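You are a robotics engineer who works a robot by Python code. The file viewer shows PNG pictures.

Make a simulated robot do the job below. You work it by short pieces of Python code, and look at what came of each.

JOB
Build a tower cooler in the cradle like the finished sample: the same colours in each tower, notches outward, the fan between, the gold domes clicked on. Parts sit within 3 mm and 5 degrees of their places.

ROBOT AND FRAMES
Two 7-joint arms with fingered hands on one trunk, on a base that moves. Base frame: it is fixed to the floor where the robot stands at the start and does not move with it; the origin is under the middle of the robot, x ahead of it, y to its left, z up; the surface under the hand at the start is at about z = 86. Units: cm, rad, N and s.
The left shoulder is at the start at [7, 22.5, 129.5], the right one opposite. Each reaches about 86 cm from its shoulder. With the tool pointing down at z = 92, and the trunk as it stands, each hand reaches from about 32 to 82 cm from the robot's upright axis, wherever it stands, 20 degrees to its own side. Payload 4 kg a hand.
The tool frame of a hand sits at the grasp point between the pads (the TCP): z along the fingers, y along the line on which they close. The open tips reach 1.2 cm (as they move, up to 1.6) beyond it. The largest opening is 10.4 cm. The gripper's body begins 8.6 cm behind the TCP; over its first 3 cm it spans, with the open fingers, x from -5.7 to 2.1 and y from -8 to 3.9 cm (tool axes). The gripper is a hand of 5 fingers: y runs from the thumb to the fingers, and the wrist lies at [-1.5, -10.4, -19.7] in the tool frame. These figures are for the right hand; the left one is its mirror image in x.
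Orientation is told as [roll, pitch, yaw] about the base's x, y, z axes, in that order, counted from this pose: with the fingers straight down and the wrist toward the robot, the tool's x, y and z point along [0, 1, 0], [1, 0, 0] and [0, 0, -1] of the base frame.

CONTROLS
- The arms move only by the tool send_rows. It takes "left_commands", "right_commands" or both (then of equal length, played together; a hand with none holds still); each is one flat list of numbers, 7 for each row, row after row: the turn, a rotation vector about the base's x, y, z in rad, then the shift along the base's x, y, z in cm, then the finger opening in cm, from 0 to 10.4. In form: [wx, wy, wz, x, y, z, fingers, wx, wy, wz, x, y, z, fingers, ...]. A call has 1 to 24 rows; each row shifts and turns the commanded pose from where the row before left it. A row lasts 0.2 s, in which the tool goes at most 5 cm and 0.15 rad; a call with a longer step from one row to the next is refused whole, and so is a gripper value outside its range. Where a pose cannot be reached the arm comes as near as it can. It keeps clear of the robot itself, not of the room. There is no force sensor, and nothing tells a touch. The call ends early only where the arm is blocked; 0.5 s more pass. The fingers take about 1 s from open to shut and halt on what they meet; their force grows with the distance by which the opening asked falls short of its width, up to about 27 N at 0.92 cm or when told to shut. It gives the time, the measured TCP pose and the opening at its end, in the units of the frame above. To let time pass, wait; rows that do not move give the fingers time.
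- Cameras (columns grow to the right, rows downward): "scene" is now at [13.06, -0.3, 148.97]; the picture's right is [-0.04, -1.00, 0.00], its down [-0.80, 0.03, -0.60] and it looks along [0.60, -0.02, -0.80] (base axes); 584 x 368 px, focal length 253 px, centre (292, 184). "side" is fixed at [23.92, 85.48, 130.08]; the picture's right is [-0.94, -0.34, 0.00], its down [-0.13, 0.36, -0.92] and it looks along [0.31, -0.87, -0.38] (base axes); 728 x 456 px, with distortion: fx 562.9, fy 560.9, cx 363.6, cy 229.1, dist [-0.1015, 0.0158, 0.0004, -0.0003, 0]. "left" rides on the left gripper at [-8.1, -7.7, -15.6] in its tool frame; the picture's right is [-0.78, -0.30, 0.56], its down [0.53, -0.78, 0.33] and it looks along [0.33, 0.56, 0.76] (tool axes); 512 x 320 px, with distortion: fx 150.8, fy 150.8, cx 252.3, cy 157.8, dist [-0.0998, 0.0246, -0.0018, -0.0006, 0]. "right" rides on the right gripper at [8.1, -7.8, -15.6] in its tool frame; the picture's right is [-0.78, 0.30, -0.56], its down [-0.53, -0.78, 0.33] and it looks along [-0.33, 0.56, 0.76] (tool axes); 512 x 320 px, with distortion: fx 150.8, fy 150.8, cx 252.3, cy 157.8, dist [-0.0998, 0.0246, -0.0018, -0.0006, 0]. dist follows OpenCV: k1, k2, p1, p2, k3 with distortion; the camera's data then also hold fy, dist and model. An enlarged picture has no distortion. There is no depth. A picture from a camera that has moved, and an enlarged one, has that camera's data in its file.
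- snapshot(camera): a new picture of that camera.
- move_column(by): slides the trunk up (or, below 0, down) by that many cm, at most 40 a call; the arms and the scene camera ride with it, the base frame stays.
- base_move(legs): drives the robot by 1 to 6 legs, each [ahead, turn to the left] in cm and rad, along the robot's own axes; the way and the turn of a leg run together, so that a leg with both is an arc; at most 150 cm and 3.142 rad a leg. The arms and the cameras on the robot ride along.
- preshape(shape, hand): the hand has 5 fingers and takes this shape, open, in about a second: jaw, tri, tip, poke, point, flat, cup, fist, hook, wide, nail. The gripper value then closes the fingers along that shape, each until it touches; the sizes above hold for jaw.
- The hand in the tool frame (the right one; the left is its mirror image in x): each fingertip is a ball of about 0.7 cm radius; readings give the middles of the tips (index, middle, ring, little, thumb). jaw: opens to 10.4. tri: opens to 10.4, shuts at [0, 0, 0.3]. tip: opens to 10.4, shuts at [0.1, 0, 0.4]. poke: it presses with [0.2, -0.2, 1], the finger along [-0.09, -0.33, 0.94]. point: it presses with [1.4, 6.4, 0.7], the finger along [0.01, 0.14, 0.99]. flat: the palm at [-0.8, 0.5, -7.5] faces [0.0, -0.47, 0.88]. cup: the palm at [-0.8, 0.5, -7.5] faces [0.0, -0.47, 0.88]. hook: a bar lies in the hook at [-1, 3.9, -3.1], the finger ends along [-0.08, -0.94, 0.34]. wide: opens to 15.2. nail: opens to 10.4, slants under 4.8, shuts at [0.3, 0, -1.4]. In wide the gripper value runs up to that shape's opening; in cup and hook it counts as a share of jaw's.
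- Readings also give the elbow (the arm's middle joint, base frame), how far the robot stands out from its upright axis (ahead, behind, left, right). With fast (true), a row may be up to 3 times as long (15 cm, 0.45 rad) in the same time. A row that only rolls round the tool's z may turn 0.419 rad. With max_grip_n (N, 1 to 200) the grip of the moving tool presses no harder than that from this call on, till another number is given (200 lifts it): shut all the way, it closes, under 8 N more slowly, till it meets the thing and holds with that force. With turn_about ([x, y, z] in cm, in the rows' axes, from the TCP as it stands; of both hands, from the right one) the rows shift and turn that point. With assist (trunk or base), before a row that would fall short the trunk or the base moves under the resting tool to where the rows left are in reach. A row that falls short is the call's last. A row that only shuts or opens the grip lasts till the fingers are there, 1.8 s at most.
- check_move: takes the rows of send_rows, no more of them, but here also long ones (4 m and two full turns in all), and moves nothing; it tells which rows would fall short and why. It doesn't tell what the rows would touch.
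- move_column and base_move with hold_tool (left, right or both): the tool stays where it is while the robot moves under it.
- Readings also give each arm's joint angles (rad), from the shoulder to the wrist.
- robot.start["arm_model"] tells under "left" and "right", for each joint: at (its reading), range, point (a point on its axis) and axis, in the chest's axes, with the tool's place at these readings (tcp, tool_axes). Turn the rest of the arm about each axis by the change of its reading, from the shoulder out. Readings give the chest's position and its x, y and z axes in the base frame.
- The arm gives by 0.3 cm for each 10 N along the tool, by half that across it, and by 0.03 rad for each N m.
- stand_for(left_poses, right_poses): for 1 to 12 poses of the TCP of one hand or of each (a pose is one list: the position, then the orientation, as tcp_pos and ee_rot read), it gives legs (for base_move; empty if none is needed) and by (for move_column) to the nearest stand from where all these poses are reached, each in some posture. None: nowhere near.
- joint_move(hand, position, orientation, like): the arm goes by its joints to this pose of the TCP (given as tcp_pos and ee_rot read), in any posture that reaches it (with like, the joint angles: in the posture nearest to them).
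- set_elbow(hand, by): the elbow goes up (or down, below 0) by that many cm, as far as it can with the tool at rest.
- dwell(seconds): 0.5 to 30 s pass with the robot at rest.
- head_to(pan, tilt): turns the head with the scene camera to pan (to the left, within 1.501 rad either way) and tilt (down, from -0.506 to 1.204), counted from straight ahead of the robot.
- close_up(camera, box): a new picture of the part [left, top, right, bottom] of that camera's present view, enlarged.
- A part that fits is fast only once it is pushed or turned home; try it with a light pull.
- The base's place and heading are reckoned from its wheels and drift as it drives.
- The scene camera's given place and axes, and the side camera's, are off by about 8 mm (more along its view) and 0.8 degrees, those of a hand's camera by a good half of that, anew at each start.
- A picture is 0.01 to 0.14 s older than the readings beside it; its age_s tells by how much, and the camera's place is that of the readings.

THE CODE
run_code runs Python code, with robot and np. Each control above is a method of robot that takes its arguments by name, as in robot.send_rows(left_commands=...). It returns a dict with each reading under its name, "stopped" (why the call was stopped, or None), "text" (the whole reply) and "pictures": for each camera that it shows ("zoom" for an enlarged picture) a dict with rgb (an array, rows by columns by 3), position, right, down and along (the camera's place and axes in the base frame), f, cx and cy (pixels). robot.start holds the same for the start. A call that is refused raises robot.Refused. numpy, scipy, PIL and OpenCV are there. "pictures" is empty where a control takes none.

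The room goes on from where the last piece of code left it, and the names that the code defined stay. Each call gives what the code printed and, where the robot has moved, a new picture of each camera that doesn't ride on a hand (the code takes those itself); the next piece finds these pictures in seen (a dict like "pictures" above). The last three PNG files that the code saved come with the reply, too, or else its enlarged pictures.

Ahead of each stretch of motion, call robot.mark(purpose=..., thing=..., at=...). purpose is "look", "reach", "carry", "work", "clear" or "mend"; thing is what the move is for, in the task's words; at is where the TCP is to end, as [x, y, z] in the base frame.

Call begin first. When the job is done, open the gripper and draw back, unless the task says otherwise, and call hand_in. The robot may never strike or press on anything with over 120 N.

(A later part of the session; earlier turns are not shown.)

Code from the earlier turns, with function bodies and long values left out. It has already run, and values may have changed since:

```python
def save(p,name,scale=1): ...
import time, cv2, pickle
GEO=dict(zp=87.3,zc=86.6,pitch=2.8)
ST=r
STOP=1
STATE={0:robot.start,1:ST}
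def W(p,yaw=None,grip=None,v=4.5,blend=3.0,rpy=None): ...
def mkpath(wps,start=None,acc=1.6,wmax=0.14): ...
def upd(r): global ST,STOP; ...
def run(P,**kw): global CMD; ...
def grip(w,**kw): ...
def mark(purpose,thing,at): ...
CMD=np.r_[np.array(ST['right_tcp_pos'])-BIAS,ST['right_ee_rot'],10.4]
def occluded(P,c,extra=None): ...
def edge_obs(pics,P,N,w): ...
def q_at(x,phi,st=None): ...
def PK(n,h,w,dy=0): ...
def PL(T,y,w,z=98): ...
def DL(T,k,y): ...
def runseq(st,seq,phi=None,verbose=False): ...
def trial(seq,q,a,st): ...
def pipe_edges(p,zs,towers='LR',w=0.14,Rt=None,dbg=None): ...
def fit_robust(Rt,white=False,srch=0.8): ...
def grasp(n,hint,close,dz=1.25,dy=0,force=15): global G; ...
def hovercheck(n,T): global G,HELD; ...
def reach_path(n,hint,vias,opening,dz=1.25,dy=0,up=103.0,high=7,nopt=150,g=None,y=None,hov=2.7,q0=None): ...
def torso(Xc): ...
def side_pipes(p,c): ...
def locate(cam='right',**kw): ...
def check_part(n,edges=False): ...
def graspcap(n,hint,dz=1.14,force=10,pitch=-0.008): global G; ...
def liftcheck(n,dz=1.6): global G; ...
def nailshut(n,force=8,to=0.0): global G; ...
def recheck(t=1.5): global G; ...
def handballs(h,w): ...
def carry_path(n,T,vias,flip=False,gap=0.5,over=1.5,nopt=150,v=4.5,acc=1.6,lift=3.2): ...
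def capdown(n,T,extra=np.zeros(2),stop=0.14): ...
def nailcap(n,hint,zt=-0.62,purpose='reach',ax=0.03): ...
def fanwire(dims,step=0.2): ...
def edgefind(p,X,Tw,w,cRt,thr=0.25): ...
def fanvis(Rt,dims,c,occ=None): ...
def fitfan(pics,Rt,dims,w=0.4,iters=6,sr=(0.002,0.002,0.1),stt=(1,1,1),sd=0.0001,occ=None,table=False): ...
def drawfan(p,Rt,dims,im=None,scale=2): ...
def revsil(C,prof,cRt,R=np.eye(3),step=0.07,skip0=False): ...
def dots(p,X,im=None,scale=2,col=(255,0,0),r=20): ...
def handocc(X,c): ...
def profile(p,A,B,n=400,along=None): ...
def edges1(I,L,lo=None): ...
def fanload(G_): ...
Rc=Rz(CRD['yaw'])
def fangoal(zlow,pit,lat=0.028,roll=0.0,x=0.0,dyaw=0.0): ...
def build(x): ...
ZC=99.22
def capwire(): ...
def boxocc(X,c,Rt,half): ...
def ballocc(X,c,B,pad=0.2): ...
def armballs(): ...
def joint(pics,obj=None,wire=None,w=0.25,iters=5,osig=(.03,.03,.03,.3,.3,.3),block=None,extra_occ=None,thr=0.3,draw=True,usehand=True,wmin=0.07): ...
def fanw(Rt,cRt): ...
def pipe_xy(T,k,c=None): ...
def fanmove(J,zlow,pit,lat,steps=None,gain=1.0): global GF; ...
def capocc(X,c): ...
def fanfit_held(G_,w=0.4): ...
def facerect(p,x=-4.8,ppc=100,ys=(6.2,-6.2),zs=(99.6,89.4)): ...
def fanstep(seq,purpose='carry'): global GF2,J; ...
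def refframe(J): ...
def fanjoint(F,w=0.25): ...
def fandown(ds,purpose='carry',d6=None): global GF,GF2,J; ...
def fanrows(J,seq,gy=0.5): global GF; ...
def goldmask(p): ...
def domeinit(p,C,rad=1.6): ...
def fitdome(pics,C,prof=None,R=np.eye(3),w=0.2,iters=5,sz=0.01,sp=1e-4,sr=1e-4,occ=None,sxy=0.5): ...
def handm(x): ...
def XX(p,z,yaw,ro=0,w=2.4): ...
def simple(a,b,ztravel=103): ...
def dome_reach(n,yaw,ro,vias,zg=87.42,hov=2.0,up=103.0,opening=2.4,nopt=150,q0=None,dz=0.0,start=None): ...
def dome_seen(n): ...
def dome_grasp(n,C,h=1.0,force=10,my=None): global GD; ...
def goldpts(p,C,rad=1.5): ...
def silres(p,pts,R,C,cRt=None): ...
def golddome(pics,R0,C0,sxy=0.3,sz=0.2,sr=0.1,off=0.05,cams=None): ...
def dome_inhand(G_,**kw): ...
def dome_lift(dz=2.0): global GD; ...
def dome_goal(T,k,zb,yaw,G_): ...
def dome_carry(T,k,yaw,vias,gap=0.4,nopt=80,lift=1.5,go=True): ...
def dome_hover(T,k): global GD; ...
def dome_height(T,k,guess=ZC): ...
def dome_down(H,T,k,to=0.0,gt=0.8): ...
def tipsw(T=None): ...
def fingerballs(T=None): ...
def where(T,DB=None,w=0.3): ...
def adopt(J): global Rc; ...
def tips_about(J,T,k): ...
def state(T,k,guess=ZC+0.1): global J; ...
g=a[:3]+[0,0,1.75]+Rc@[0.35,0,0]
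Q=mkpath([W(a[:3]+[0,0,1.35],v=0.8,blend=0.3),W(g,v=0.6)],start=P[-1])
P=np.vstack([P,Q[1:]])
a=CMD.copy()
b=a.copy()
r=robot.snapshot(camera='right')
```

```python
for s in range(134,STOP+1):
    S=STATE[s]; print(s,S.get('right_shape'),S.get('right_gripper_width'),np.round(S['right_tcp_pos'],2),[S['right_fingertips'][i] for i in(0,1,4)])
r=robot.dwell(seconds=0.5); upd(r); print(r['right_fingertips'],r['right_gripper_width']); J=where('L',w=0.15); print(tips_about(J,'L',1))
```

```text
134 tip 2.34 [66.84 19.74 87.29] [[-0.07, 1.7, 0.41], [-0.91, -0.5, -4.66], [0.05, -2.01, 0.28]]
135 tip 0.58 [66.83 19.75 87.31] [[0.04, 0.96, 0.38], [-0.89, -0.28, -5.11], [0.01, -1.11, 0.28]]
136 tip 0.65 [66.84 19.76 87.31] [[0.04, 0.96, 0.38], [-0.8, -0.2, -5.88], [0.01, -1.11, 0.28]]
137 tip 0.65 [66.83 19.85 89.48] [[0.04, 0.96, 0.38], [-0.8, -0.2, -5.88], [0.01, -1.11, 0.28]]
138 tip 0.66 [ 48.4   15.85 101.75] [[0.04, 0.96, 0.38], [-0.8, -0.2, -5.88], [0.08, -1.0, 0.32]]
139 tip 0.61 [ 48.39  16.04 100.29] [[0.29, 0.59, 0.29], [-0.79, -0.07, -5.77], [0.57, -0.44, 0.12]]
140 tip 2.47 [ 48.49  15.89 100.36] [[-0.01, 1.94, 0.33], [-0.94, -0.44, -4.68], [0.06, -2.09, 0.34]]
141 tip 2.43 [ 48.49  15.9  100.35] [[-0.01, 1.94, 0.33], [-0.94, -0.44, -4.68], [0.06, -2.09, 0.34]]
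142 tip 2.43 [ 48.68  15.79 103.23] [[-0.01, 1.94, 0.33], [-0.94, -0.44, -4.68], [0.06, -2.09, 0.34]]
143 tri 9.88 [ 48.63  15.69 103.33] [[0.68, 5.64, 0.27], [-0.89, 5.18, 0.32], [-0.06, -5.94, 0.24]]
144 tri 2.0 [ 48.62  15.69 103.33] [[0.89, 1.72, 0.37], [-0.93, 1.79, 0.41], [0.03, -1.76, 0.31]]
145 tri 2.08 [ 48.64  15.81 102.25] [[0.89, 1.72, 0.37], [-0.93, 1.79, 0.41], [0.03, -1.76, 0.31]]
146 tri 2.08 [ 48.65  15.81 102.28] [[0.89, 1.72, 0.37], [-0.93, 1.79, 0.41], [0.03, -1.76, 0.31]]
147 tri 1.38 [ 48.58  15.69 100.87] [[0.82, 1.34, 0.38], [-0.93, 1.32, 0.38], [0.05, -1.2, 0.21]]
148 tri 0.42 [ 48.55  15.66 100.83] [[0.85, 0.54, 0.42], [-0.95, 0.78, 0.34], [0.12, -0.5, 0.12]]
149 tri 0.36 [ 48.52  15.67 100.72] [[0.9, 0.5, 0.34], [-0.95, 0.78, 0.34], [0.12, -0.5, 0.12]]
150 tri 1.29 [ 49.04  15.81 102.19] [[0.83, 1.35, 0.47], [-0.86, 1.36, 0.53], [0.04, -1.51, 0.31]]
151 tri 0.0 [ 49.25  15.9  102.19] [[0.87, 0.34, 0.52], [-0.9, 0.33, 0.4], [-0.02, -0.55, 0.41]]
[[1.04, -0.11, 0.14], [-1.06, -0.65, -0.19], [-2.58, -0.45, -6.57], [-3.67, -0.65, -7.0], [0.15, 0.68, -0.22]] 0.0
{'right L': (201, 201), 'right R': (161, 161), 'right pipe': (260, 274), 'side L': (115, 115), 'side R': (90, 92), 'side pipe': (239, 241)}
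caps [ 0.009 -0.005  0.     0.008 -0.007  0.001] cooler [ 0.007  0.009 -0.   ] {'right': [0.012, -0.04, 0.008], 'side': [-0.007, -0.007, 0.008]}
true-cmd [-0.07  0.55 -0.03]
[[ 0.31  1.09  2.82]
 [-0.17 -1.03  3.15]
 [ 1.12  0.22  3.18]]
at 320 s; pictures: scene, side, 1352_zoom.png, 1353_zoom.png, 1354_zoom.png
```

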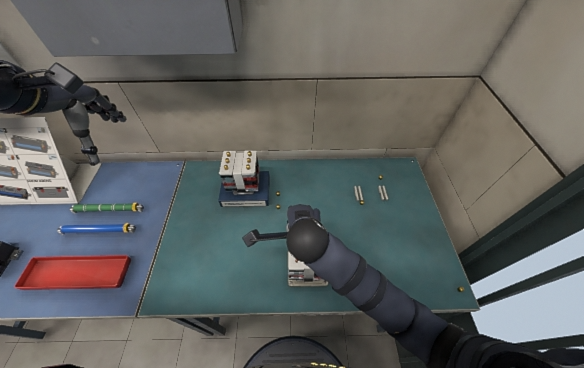

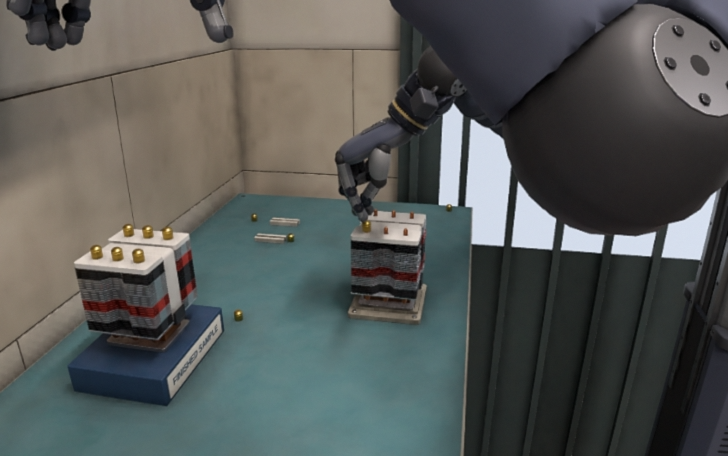

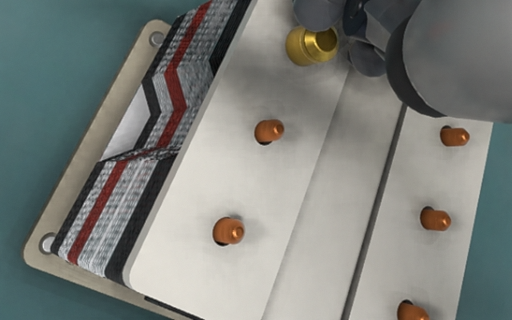

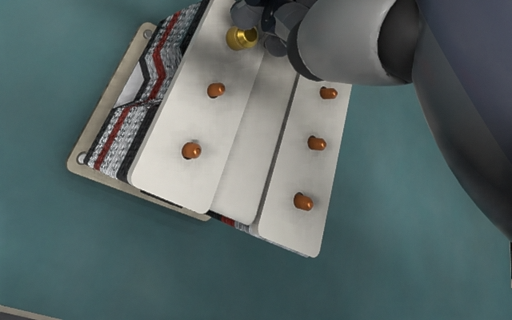

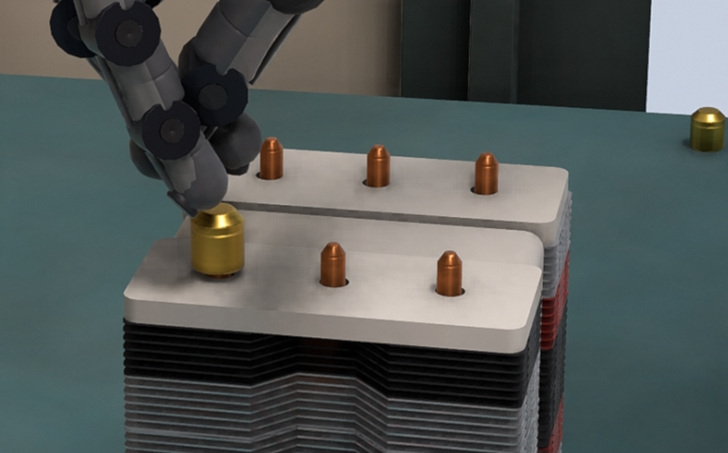

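```python
a=CMD.copy(); b=a.copy(); b[:3]+=Rc@[0.36,0.0,0]; b[6]=0.32
mark('mend','gold dome',b); run(np.array([a,b,b,b,b])); time.sleep(0.5); print(ST['right_fingertips']); D=state('L',1,ZC+0.2)
```

```text
t 321.0 stop 153 tcp [ 49.5   15.8  102.16] err [-0.19  0.45 -0.05] [ 1. -7.  8.] w 0.0 elbow [26.67, -13.33, 110.54] swivel 18 q [0.194, 0.183, -0.876, 2.032, -0.237, -1.595, 0.859] chest z 142.46 stopped: None
[[0.91, 0.16, 0.15], [-0.98, -0.48, -0.32], [-2.48, -0.62, -5.53], [-3.61, -0.77, -6.25], [0.14, 0.77, -0.25]]
{'right L': (203, 203), 'right R': (160, 163), 'right pipe': (273, 286), 'side L': (117, 117), 'side R': (92, 94), 'side pipe': (240, 248)}
caps [ 0.012 -0.006  0.     0.003 -0.006  0.001] cooler [ 0.006  0.006 -0.   ] {'right': [0.088, 0.078, -0.003], 'side': [-0.009, -0.009, 0.008]}
true-cmd [-0.1   0.53 -0.05]
[[0.92, 0.95, 2.79], [0.33, -0.96, 3.26], [1.54, 0.2, 3.19]]
dome underside over cap 0.232 xy [ 0.05 -0.01] axis [-0.018  0.035  0.999] [(89, 94)]
at 321 s; pictures: scene, side, a.png, b.png
```

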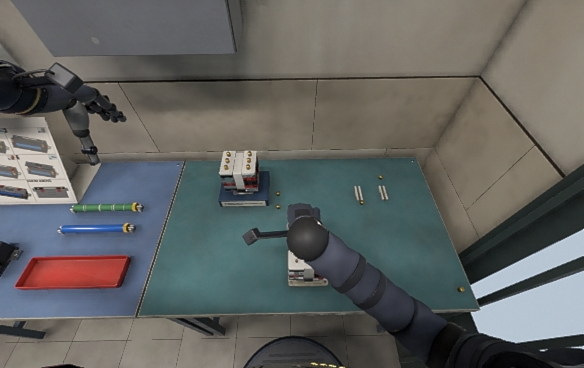

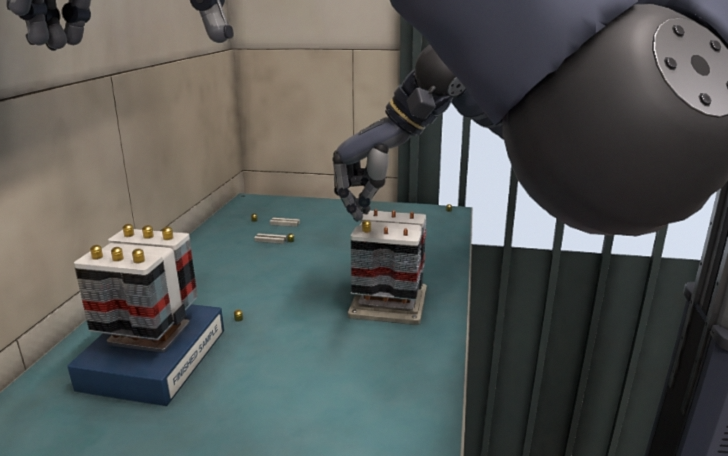

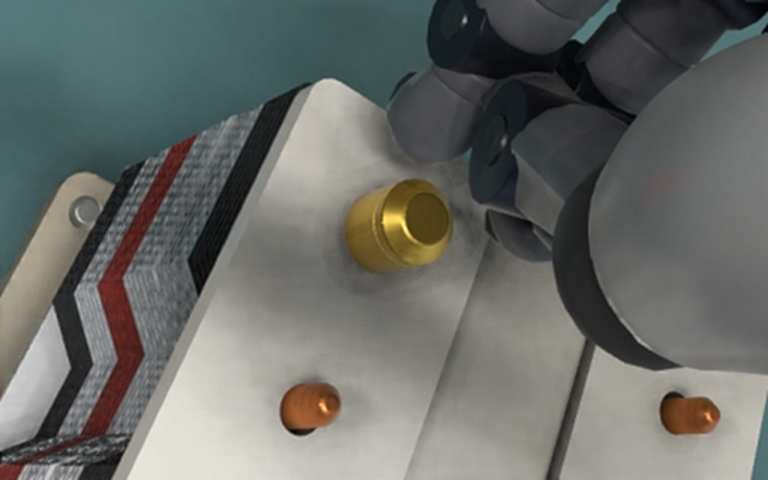

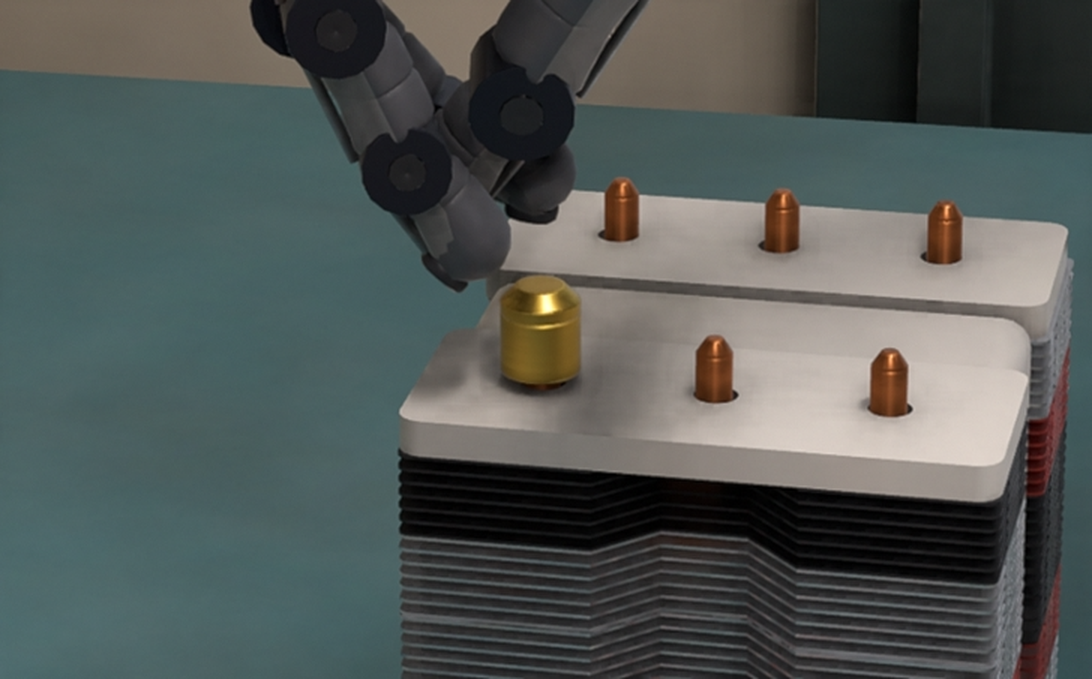

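```python
a=CMD.copy(); b=a.copy(); b[2]+=0.25; b[6]=2.2
mark('mend','gold dome',b); run(np.array([a,b,b,b])); print(ST['right_fingertips']); time.sleep(0.3); D=state('L',1,ZC+0.2)
```

```text
t 321.7 stop 154 tcp [ 49.5   15.92 102.45] err [-0.19  0.57 -0.01] [-0. -6.  6.] w 1.05 elbow [26.83, -13.05, 110.58] swivel 18 q [0.197, 0.182, -0.874, 2.039, -0.236, -1.606, 0.855] chest z 142.46 stopped: None
[[0.79, 0.56, 0.02], [-1.05, -0.4, -0.62], [-2.48, -0.62, -5.53], [-3.61, -0.77, -6.25], [0.02, 0.78, -0.47]]
{'right L': (196, 199), 'right R': (146, 153), 'right pipe': (276, 296), 'side L': (116, 117), 'side R': (106, 109), 'side pipe': (239, 253)}
caps [ 0.012 -0.001  0.001  0.001 -0.     0.001] cooler [ 0.006  0.005 -0.001] {'right': [0.102, -0.029, -0.015], 'side': [-0.01, -0.004, 0.009]}
true-cmd [-0.09  0.54 -0.03]
[[1.33, 0.85, 3.2], [0.42, -1.01, 3.84], [1.57, 0.09, 3.69]]
dome underside over cap 0.237 xy [ 0.04 -0.02] axis [-0.013  0.04   0.999] [(86, 94)]
at 322 s; pictures: scene, side, a.png, b.png
```

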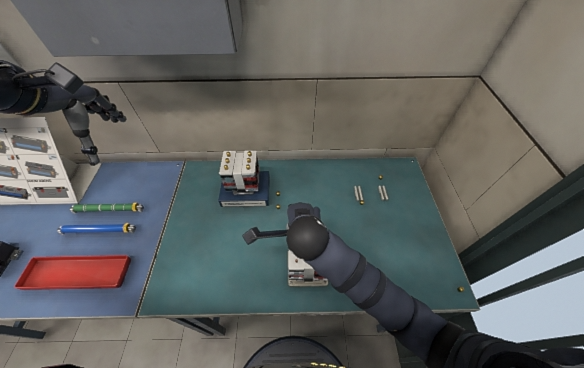

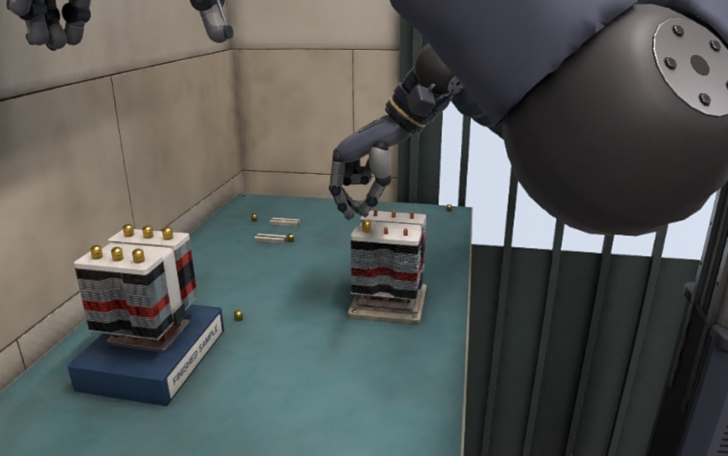

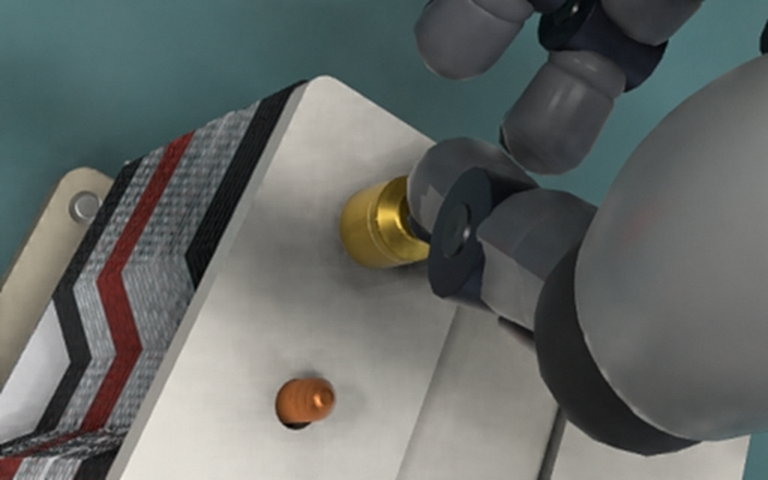

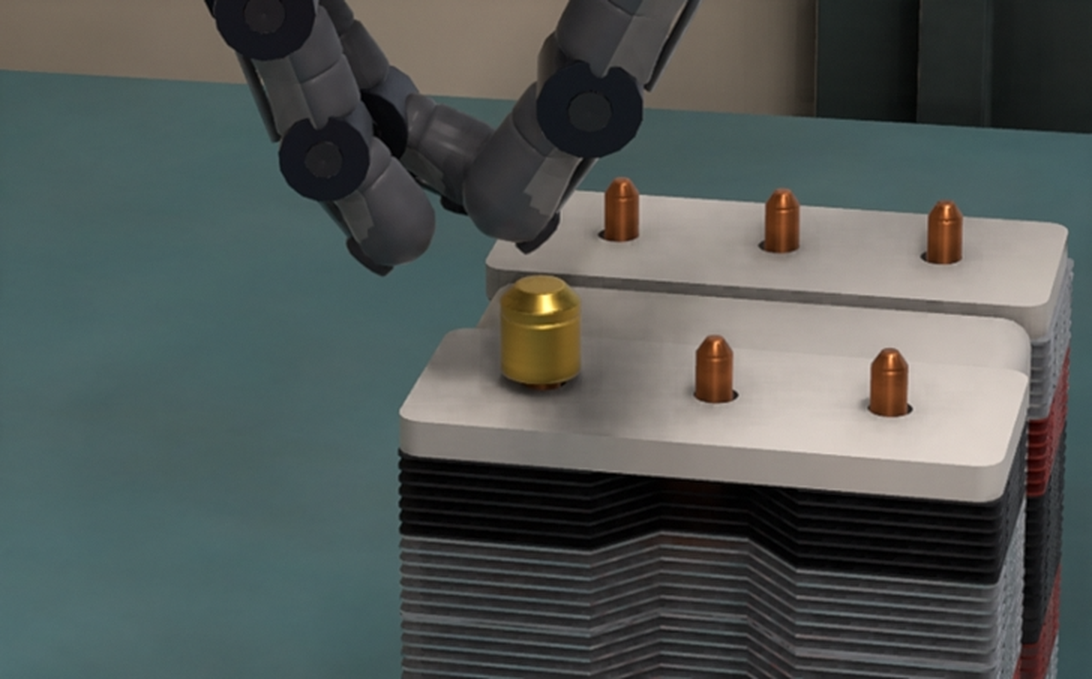

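```python
a=CMD.copy(); b=a.copy(); b[2]-=0.2; b[6]=0.5
mark('reach','gold dome',b); run(np.array([a,b,b,b,b])); print(ST['right_fingertips']); time.sleep(0.7); D=state('L',1,ZC+0.2)
```

```text
t 323.4 stop 155 tcp [ 49.61  15.7  102.26] err [-0.08  0.35  0.  ] [ 1. -6.  6.] w 0.38 elbow [26.79, -13.36, 110.55] swivel 18 q [0.194, 0.183, -0.873, 2.033, -0.236, -1.597, 0.857] chest z 142.46 stopped: None
[[0.86, 0.83, 0.42], [-0.94, 0.9, 0.42], [-2.42, -0.66, -5.57], [-3.55, -0.84, -6.35], [0.0, -0.78, 0.35]]
{'right L': (202, 203), 'right R': (155, 166), 'right pipe': (288, 301), 'side L': (117, 118), 'side R': (96, 98), 'side pipe': (242, 254)}
caps [ 0.01  -0.002  0.     0.    -0.003  0.001] cooler [ 0.008  0.001 -0.   ] {'right': [0.033, 0.127, -0.046], 'side': [-0.009, -0.006, 0.01]}
true-cmd [-0.04  0.48 -0.05]
[[1.63, 0.87, 2.58], [1.75, -0.93, 2.58], [0.05, -0.04, 2.64]]
dome underside over cap 0.240 xy [ 0.04 -0.02] axis [-0.012  0.039  0.999] [(77, 86)]
at 323 s; pictures: scene, side, a.png, b.png
```

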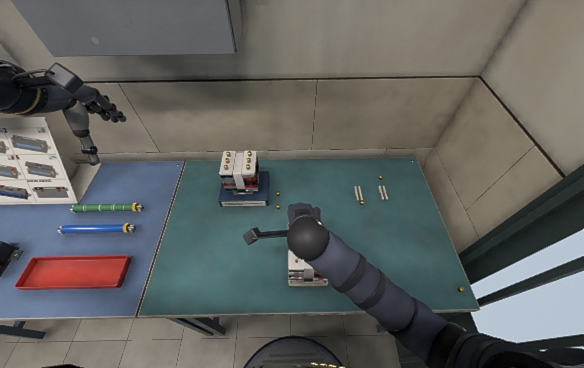

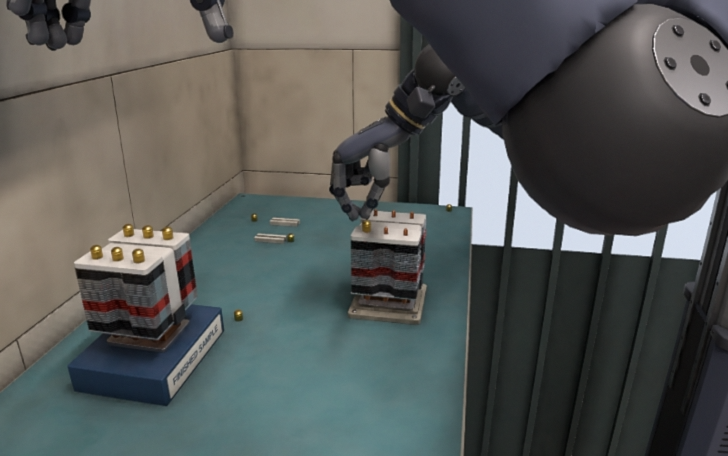

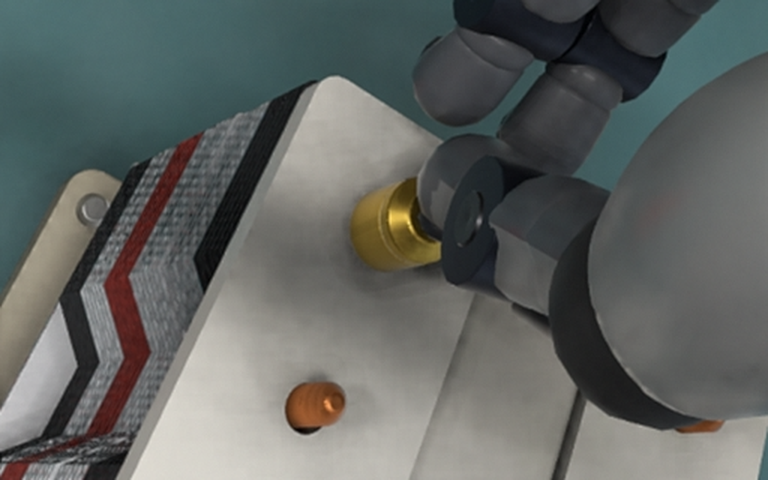

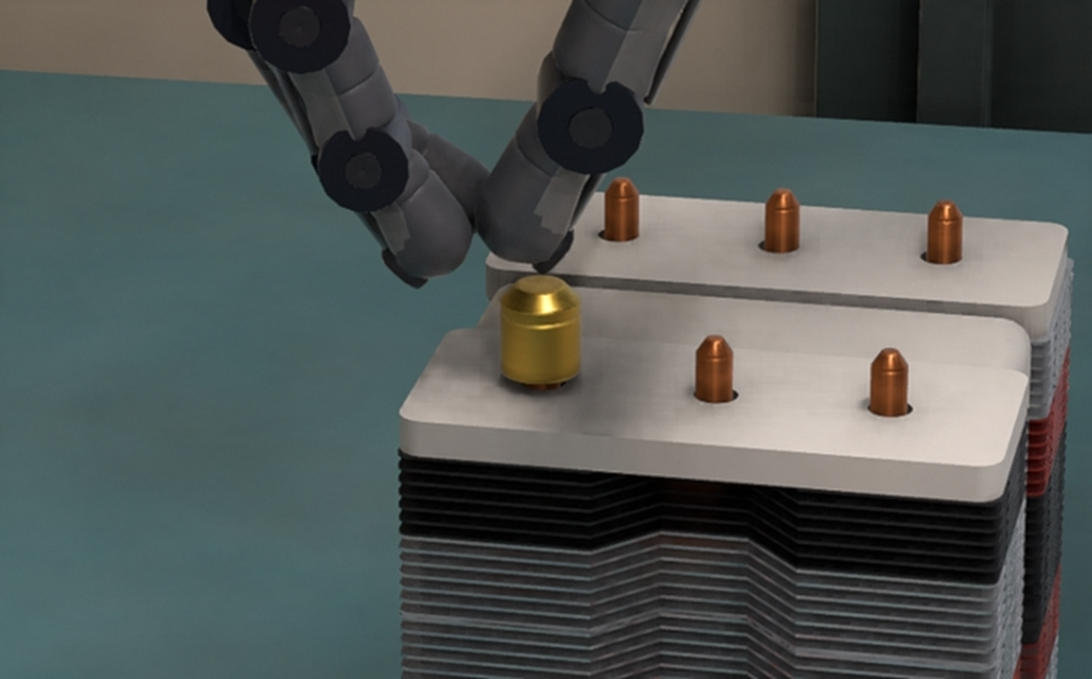

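```python
P=mkpath([W(CMD[:3]+Rc@[-0.08,0,0]+[0,0,-0.75],v=0.3)]); print(len(P)); mark('work','gold dome',P[-1]); run(P); time.sleep(0.6); print(ST['right_fingertips']); D=state('L',1,ZC+0.1)
```

```text
4
t 324.5 stop 156 tcp [ 49.36  15.91 101.7 ] err [-0.25  0.57  0.19] [ 3. -6.  6.] w 0.3 elbow [26.72, -13.34, 110.5] swivel 18 q [0.187, 0.187, -0.876, 2.025, -0.241, -1.581, 0.862] chest z 142.44 stopped: None
[[0.92, 0.89, 0.5], [-0.88, 0.98, 0.42], [-2.41, -0.72, -5.5], [-3.72, -0.75, -6.24], [-0.03, -0.95, 0.35]]
{'right L': (188, 188), 'right R': (152, 155), 'right pipe': (258, 272), 'side L': (118, 119), 'side R': (89, 91), 'side pipe': (218, 225)}
caps [ 0.013 -0.003  0.001  0.005 -0.005  0.002] cooler [ 0.006  0.002 -0.   ] {'right': [0.137, -0.036, 0.056], 'side': [-0.012, -0.001, 0.013]}
true-cmd [-0.11  0.53  0.25]
[[1.55, 0.99, 2.04], [1.69, -0.8, 2.12], [-0.26, -0.01, 2.18]]
dome underside over cap 0.080 xy [ 0.02 -0.01] axis [0.004 0.02  1.   ] [(79, 82)]
at 324 s; pictures: scene, side, a.png, b.png
```

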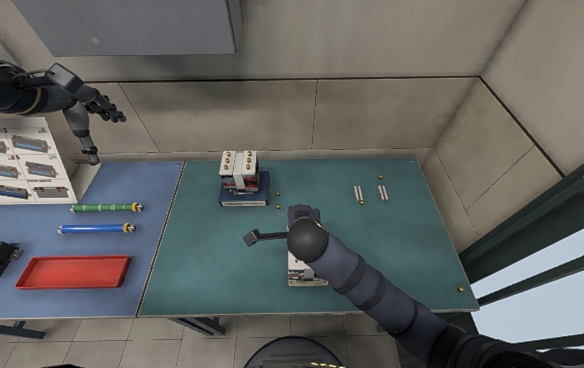

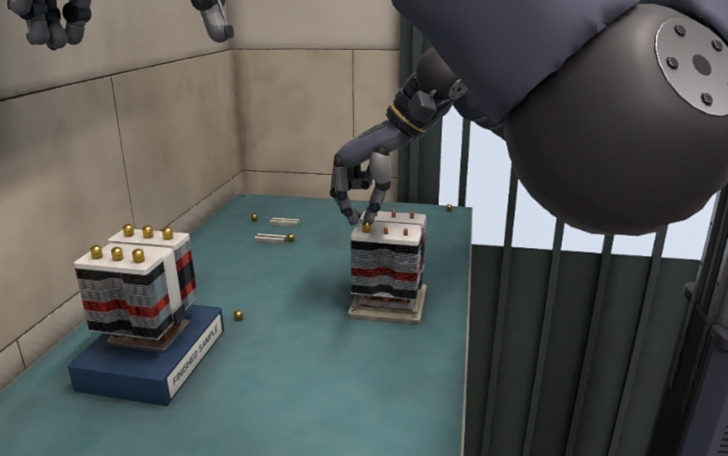

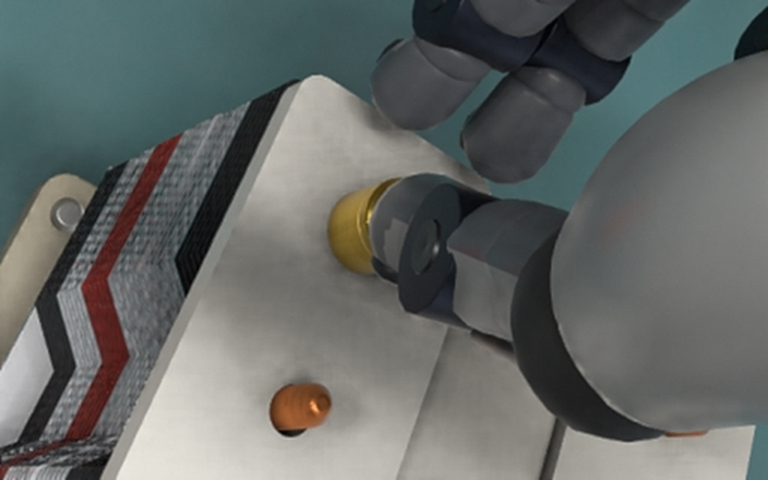

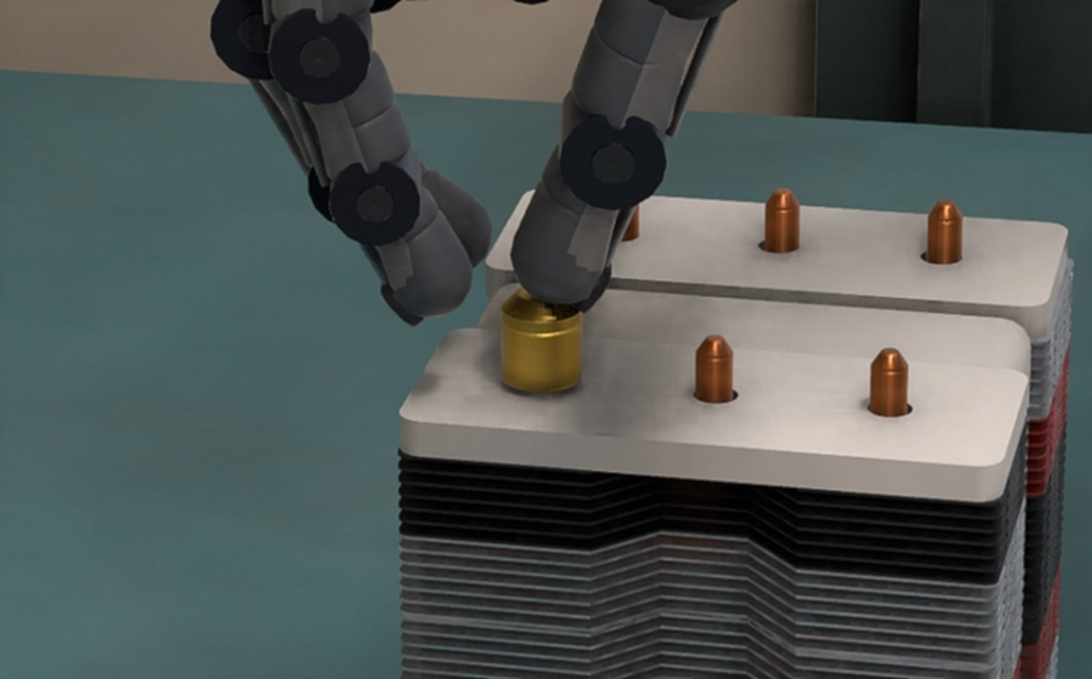

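```python
P=mkpath([W(CMD[:3]+Rc@[0.08,0,0]+[0,0,-0.25],v=0.2)]); print(len(P)); mark('work','gold dome',P[-1]); run(P); time.sleep(0.6); print(ST['right_fingertips']); D=state('L',1,ZC+0.1)
```

```text
3
t 325.1 stop 157 tcp [ 49.63  15.96 101.72] err [-0.06  0.61  0.46] [ 3. -6.  6.] w 0.5 elbow [26.57, -13.54, 110.4] swivel 18 q [0.187, 0.185, -0.876, 2.019, -0.241, -1.58, 0.862] chest z 142.39 stopped: None
[[0.92, 0.89, 0.5], [-0.88, 0.98, 0.42], [-2.41, -0.72, -5.5], [-3.72, -0.75, -6.24], [0.0, -1.15, 0.33]]
{'right L': (196, 197), 'right R': (161, 165), 'right pipe': (282, 297), 'side L': (117, 118), 'side R': (71, 86), 'side pipe': (218, 223)}
caps [ 0.012 -0.002  0.002 -0.049 -0.006  0.002] cooler [ 0.013  0.001 -0.001] {'right': [-0.141, -0.075, -0.007], 'side': [-0.007, 0.002, 0.014]}
true-cmd [-0.2   0.53  0.45]
[[1.54, 1.01, 2.0], [1.68, -0.79, 2.08], [-0.47, 0.03, 2.16]]
dome underside over cap 0.078 xy [ 0.02 -0.01] axis [0.006 0.017 1.   ] [(78, 84)]
at 325 s; pictures: scene, side, a.png, b.png
```

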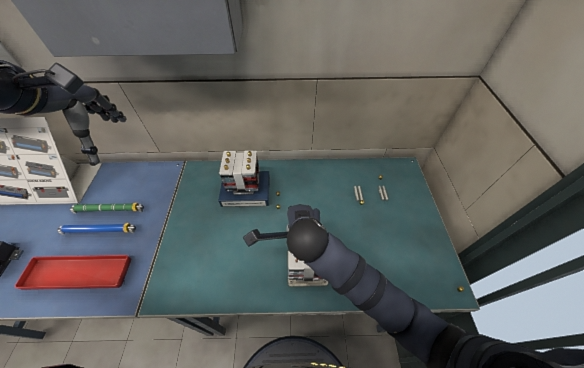

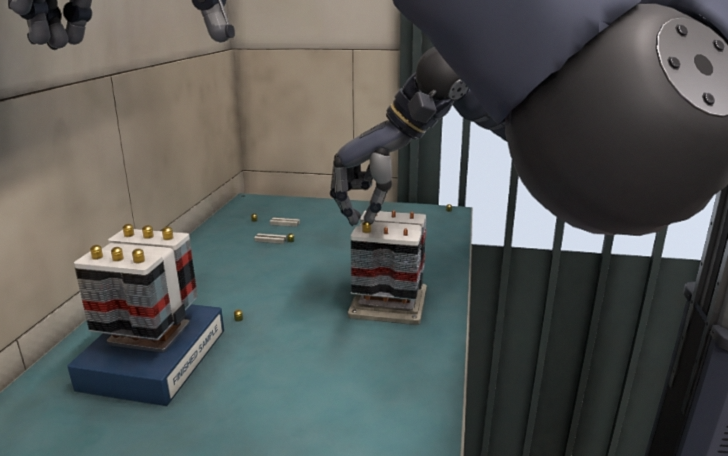

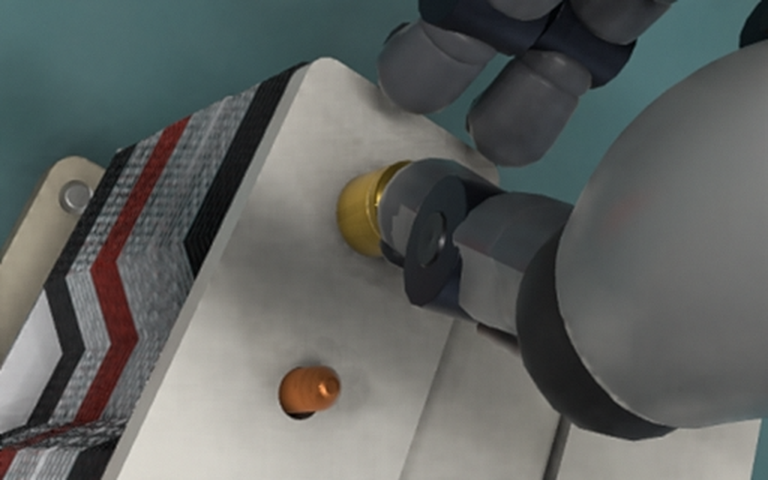

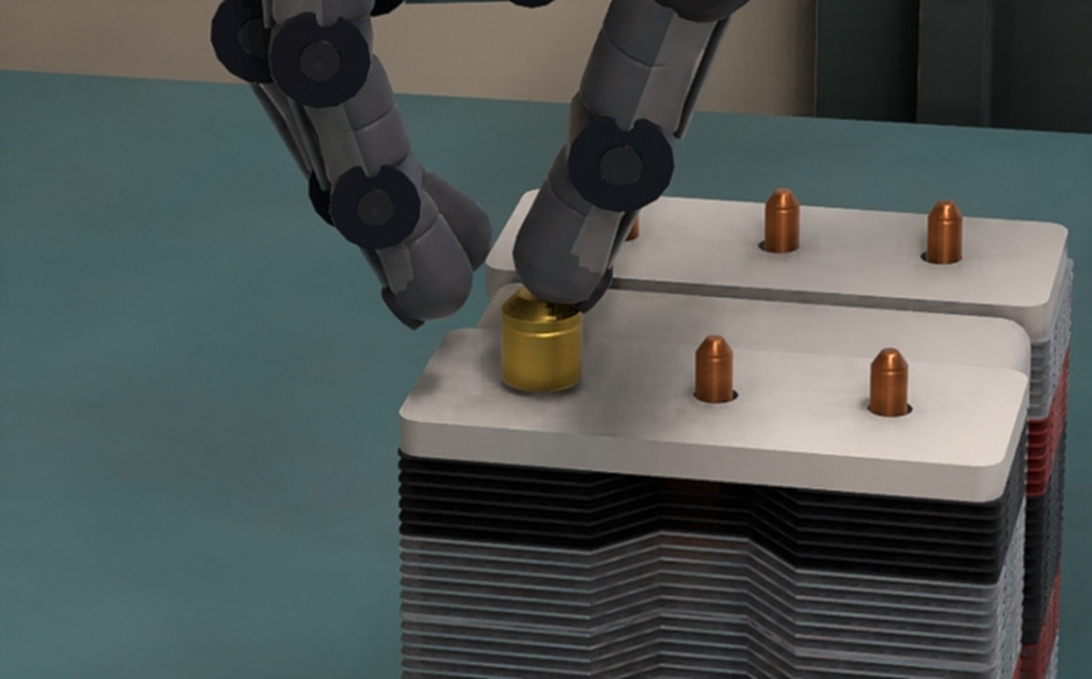

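```python
a=CMD.copy(); g=np.array([48.76,15.2,100.7])
P=mkpath([W(a[:3]+[0,0,0.65],v=0.7,blend=0.2),W([g[0],g[1],a[2]+0.55],v=0.7,blend=0.35),W(g,v=0.7)]); P[2:,6]=1.45; print(P.round(2))
mark('reach','gold dome',g); run(P); time.sleep(0.5); print(ST['right_fingertips']); D=state('L',1,ZC+0.1)
```

```text
[[ 49.69  15.35 101.26   0.     0.     0.15   0.5 ]
 [ 49.63  15.34 101.86   0.     0.     0.15   0.5 ]
 [ 49.01  15.24 101.83   0.     0.     0.15   1.45]
 [ 48.76  15.2  101.31   0.     0.     0.15   1.45]
 [ 48.76  15.2  100.7    0.     0.     0.15   1.45]]
t 326.3 stop 158 tcp [ 48.71  15.71 100.76] err [-0.05  0.51  0.06] [ 1. -6.  6.] w 1.2 elbow [26.16, -14.07, 110.38] swivel 18 q [0.168, 0.202, -0.899, 2.025, -0.257, -1.566, 0.89] chest z 142.35 stopped: None
[[0.92, 1.37, 0.49], [-0.91, 1.38, 0.41], [-2.41, -0.72, -5.5], [-3.72, -0.75, -6.24], [0.01, -1.57, 0.35]]
{'right L': (171, 173), 'right R': (122, 122), 'right pipe': (253, 289), 'side L': (94, 95), 'side R': (88, 90), 'side pipe': (200, 220)}
caps [ 0.009 -0.004  0.     0.005 -0.009 -0.001] cooler [ 0.009  0.006 -0.   ] {'right': [-0.005, 0.007, 0.043], 'side': [-0.008, -0.006, 0.01]}
true-cmd [-0.05  0.52  0.1 ]
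[[1.23, 0.95, 1.1], [1.29, -0.88, 1.18], [-1.69, -0.04, 1.22]]
dome underside over cap 0.099 xy [ 0.03 -0.04] axis [-0.019  0.061  0.998] [(139, 139)]
at 326 s; pictures: scene, side, a.png, b.png
```

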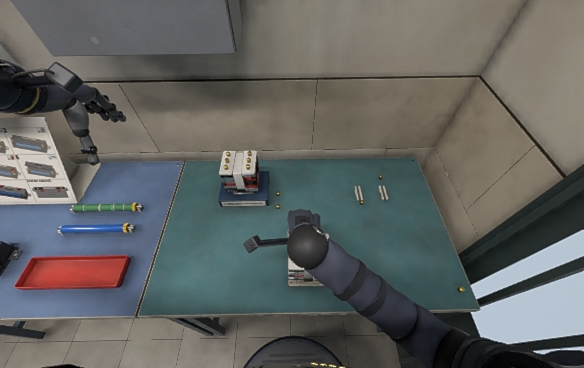

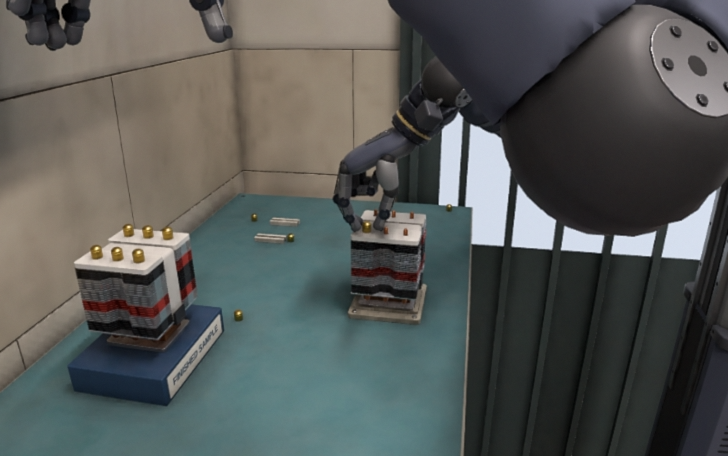

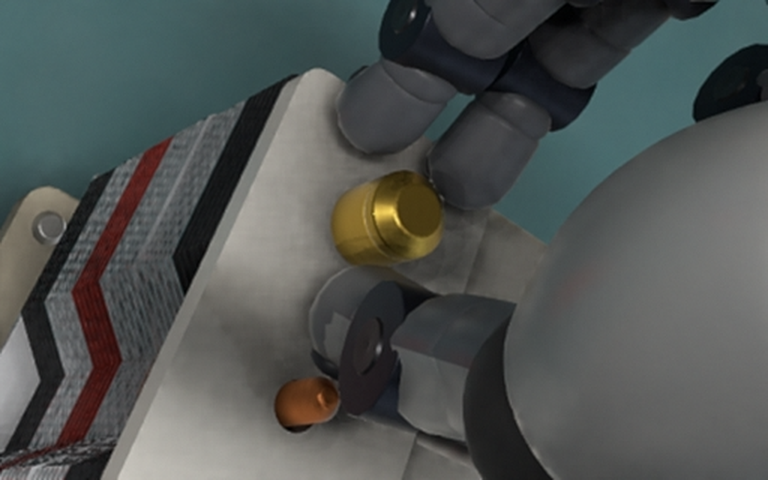

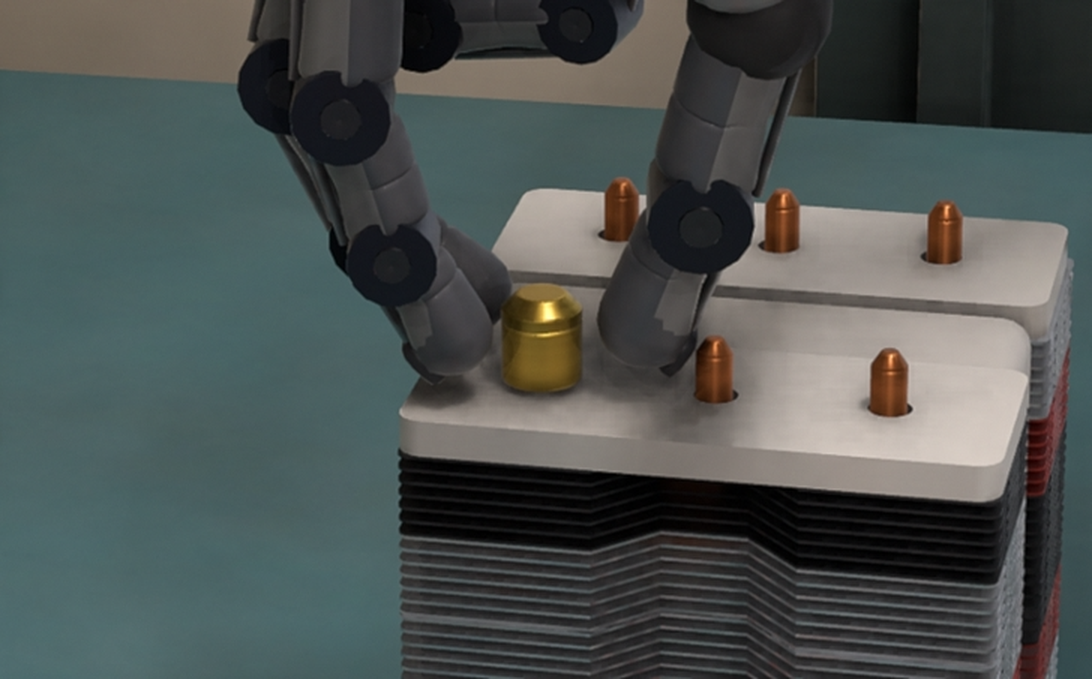

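```python
mark('work','gold dome',CMD+[0,0,.2,0,0,0,0]); grip(0.0,max_grip_n=3); run(np.array([CMD,CMD+[0,0,.1,0,0,0,0],CMD+[0,0,.2,0,0,0,0]])); time.sleep(0.4); print(ST['right_fingertips']); D=state('L',1,ZC+0.1)
```

```text
t 327.2 stop 159 tcp [ 48.66  15.73 100.78] err [-0.1   0.53  0.08] [ 1. -6.  6.] w 0.27 elbow [26.16, -14.07, 110.38] swivel 18 q [0.168, 0.202, -0.899, 2.025, -0.257, -1.566, 0.89] chest z 142.36 stopped: None
tips [[0.98, 0.89, 0.56], [-0.87, 1.13, 0.41], [-2.49, -0.7, -5.82], [-3.59, -0.76, -6.46], [-0.02, -1.1, 0.31]]
t 328.0 stop 160 tcp [ 48.72  15.69 100.86] err [-0.04  0.49 -0.04] [-1. -6.  7.] w 0.27 elbow [26.16, -14.07, 110.38] swivel 18 q [0.168, 0.202, -0.897, 2.028, -0.255, -1.569, 0.887] chest z 142.36 stopped: None
[[0.98, 0.89, 0.56], [-0.87, 1.13, 0.41], [-2.47, -0.61, -6.07], [-3.57, -0.75, -6.58], [-0.02, -1.1, 0.31]]
{'right L': (175, 177), 'right R': (132, 135), 'right pipe': (261, 286), 'side L': (101, 103), 'side R': (71, 73), 'side pipe': (200, 203)}
caps [ 0.009 -0.001  0.     0.003 -0.01  -0.001] cooler [ 0.01   0.003 -0.001] {'right': [-0.062, 0.017, 0.007], 'side': [-0.007, -0.003, 0.012]}
true-cmd [-0.1   0.51 -0.03]
[[0.7, 1.0, 1.09], [0.99, -0.84, 1.24], [-1.27, -0.06, 1.33]]
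dome underside over cap 0.098 xy [ 0.03 -0.03] axis [-0.025  0.049  0.999] [(118, 123)]
at 328 s; pictures: scene, side, a.png, b.png
```

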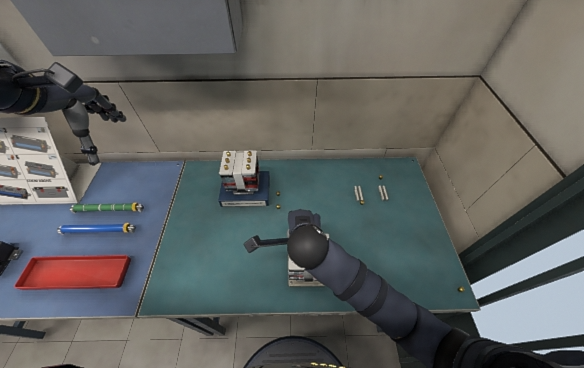

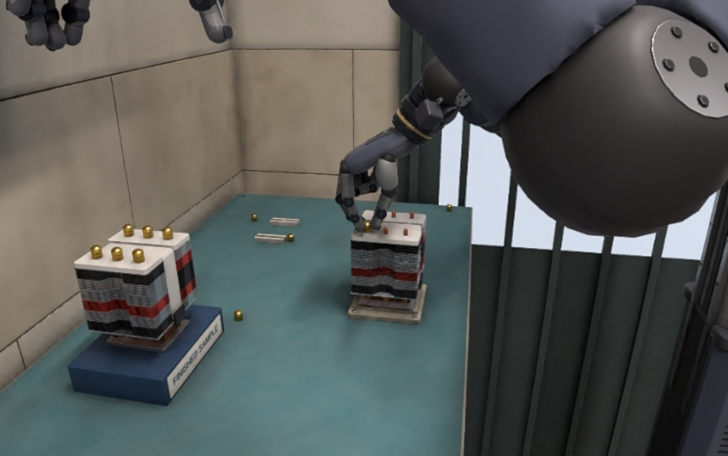

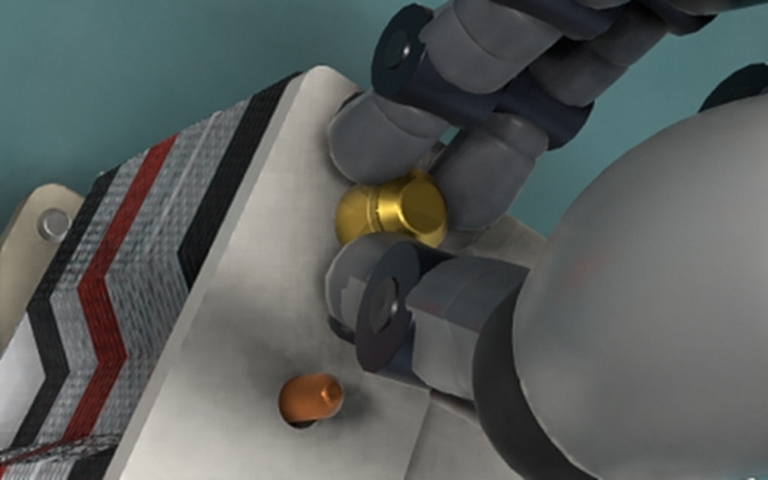

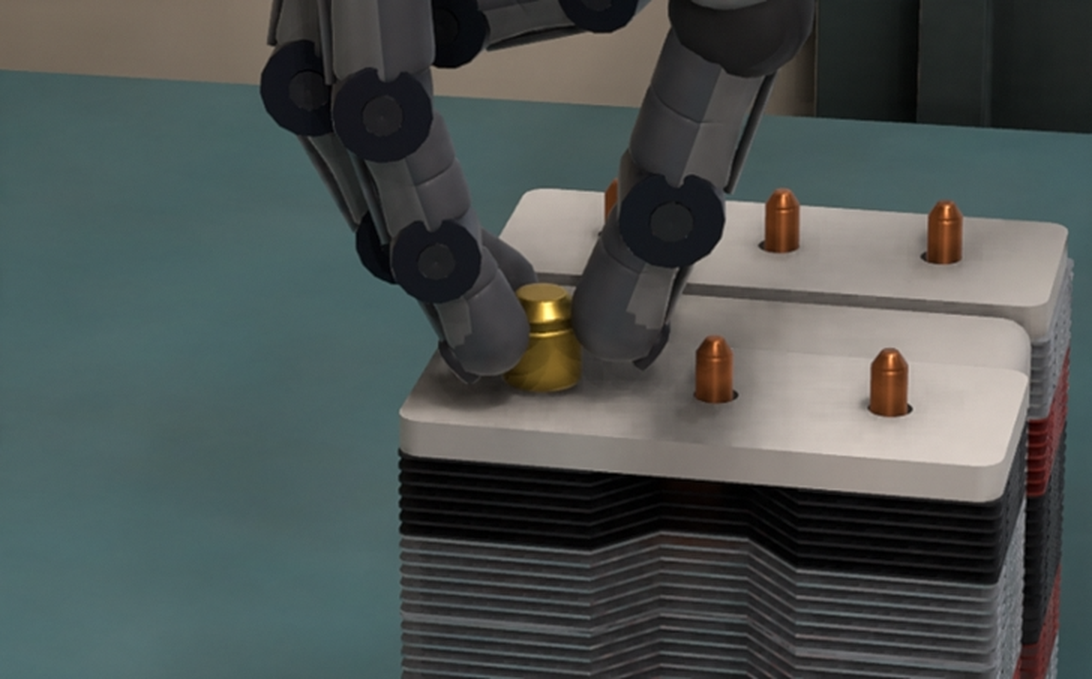

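```python
r=robot.close_up(camera='side',box=[70,215,192,291]); save(r['pictures']['zoom'],'a.png',2)
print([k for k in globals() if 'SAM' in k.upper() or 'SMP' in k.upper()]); print(GEO)
```

```text
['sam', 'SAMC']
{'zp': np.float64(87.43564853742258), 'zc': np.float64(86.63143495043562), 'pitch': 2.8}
at 328 s; pictures: a.png
```

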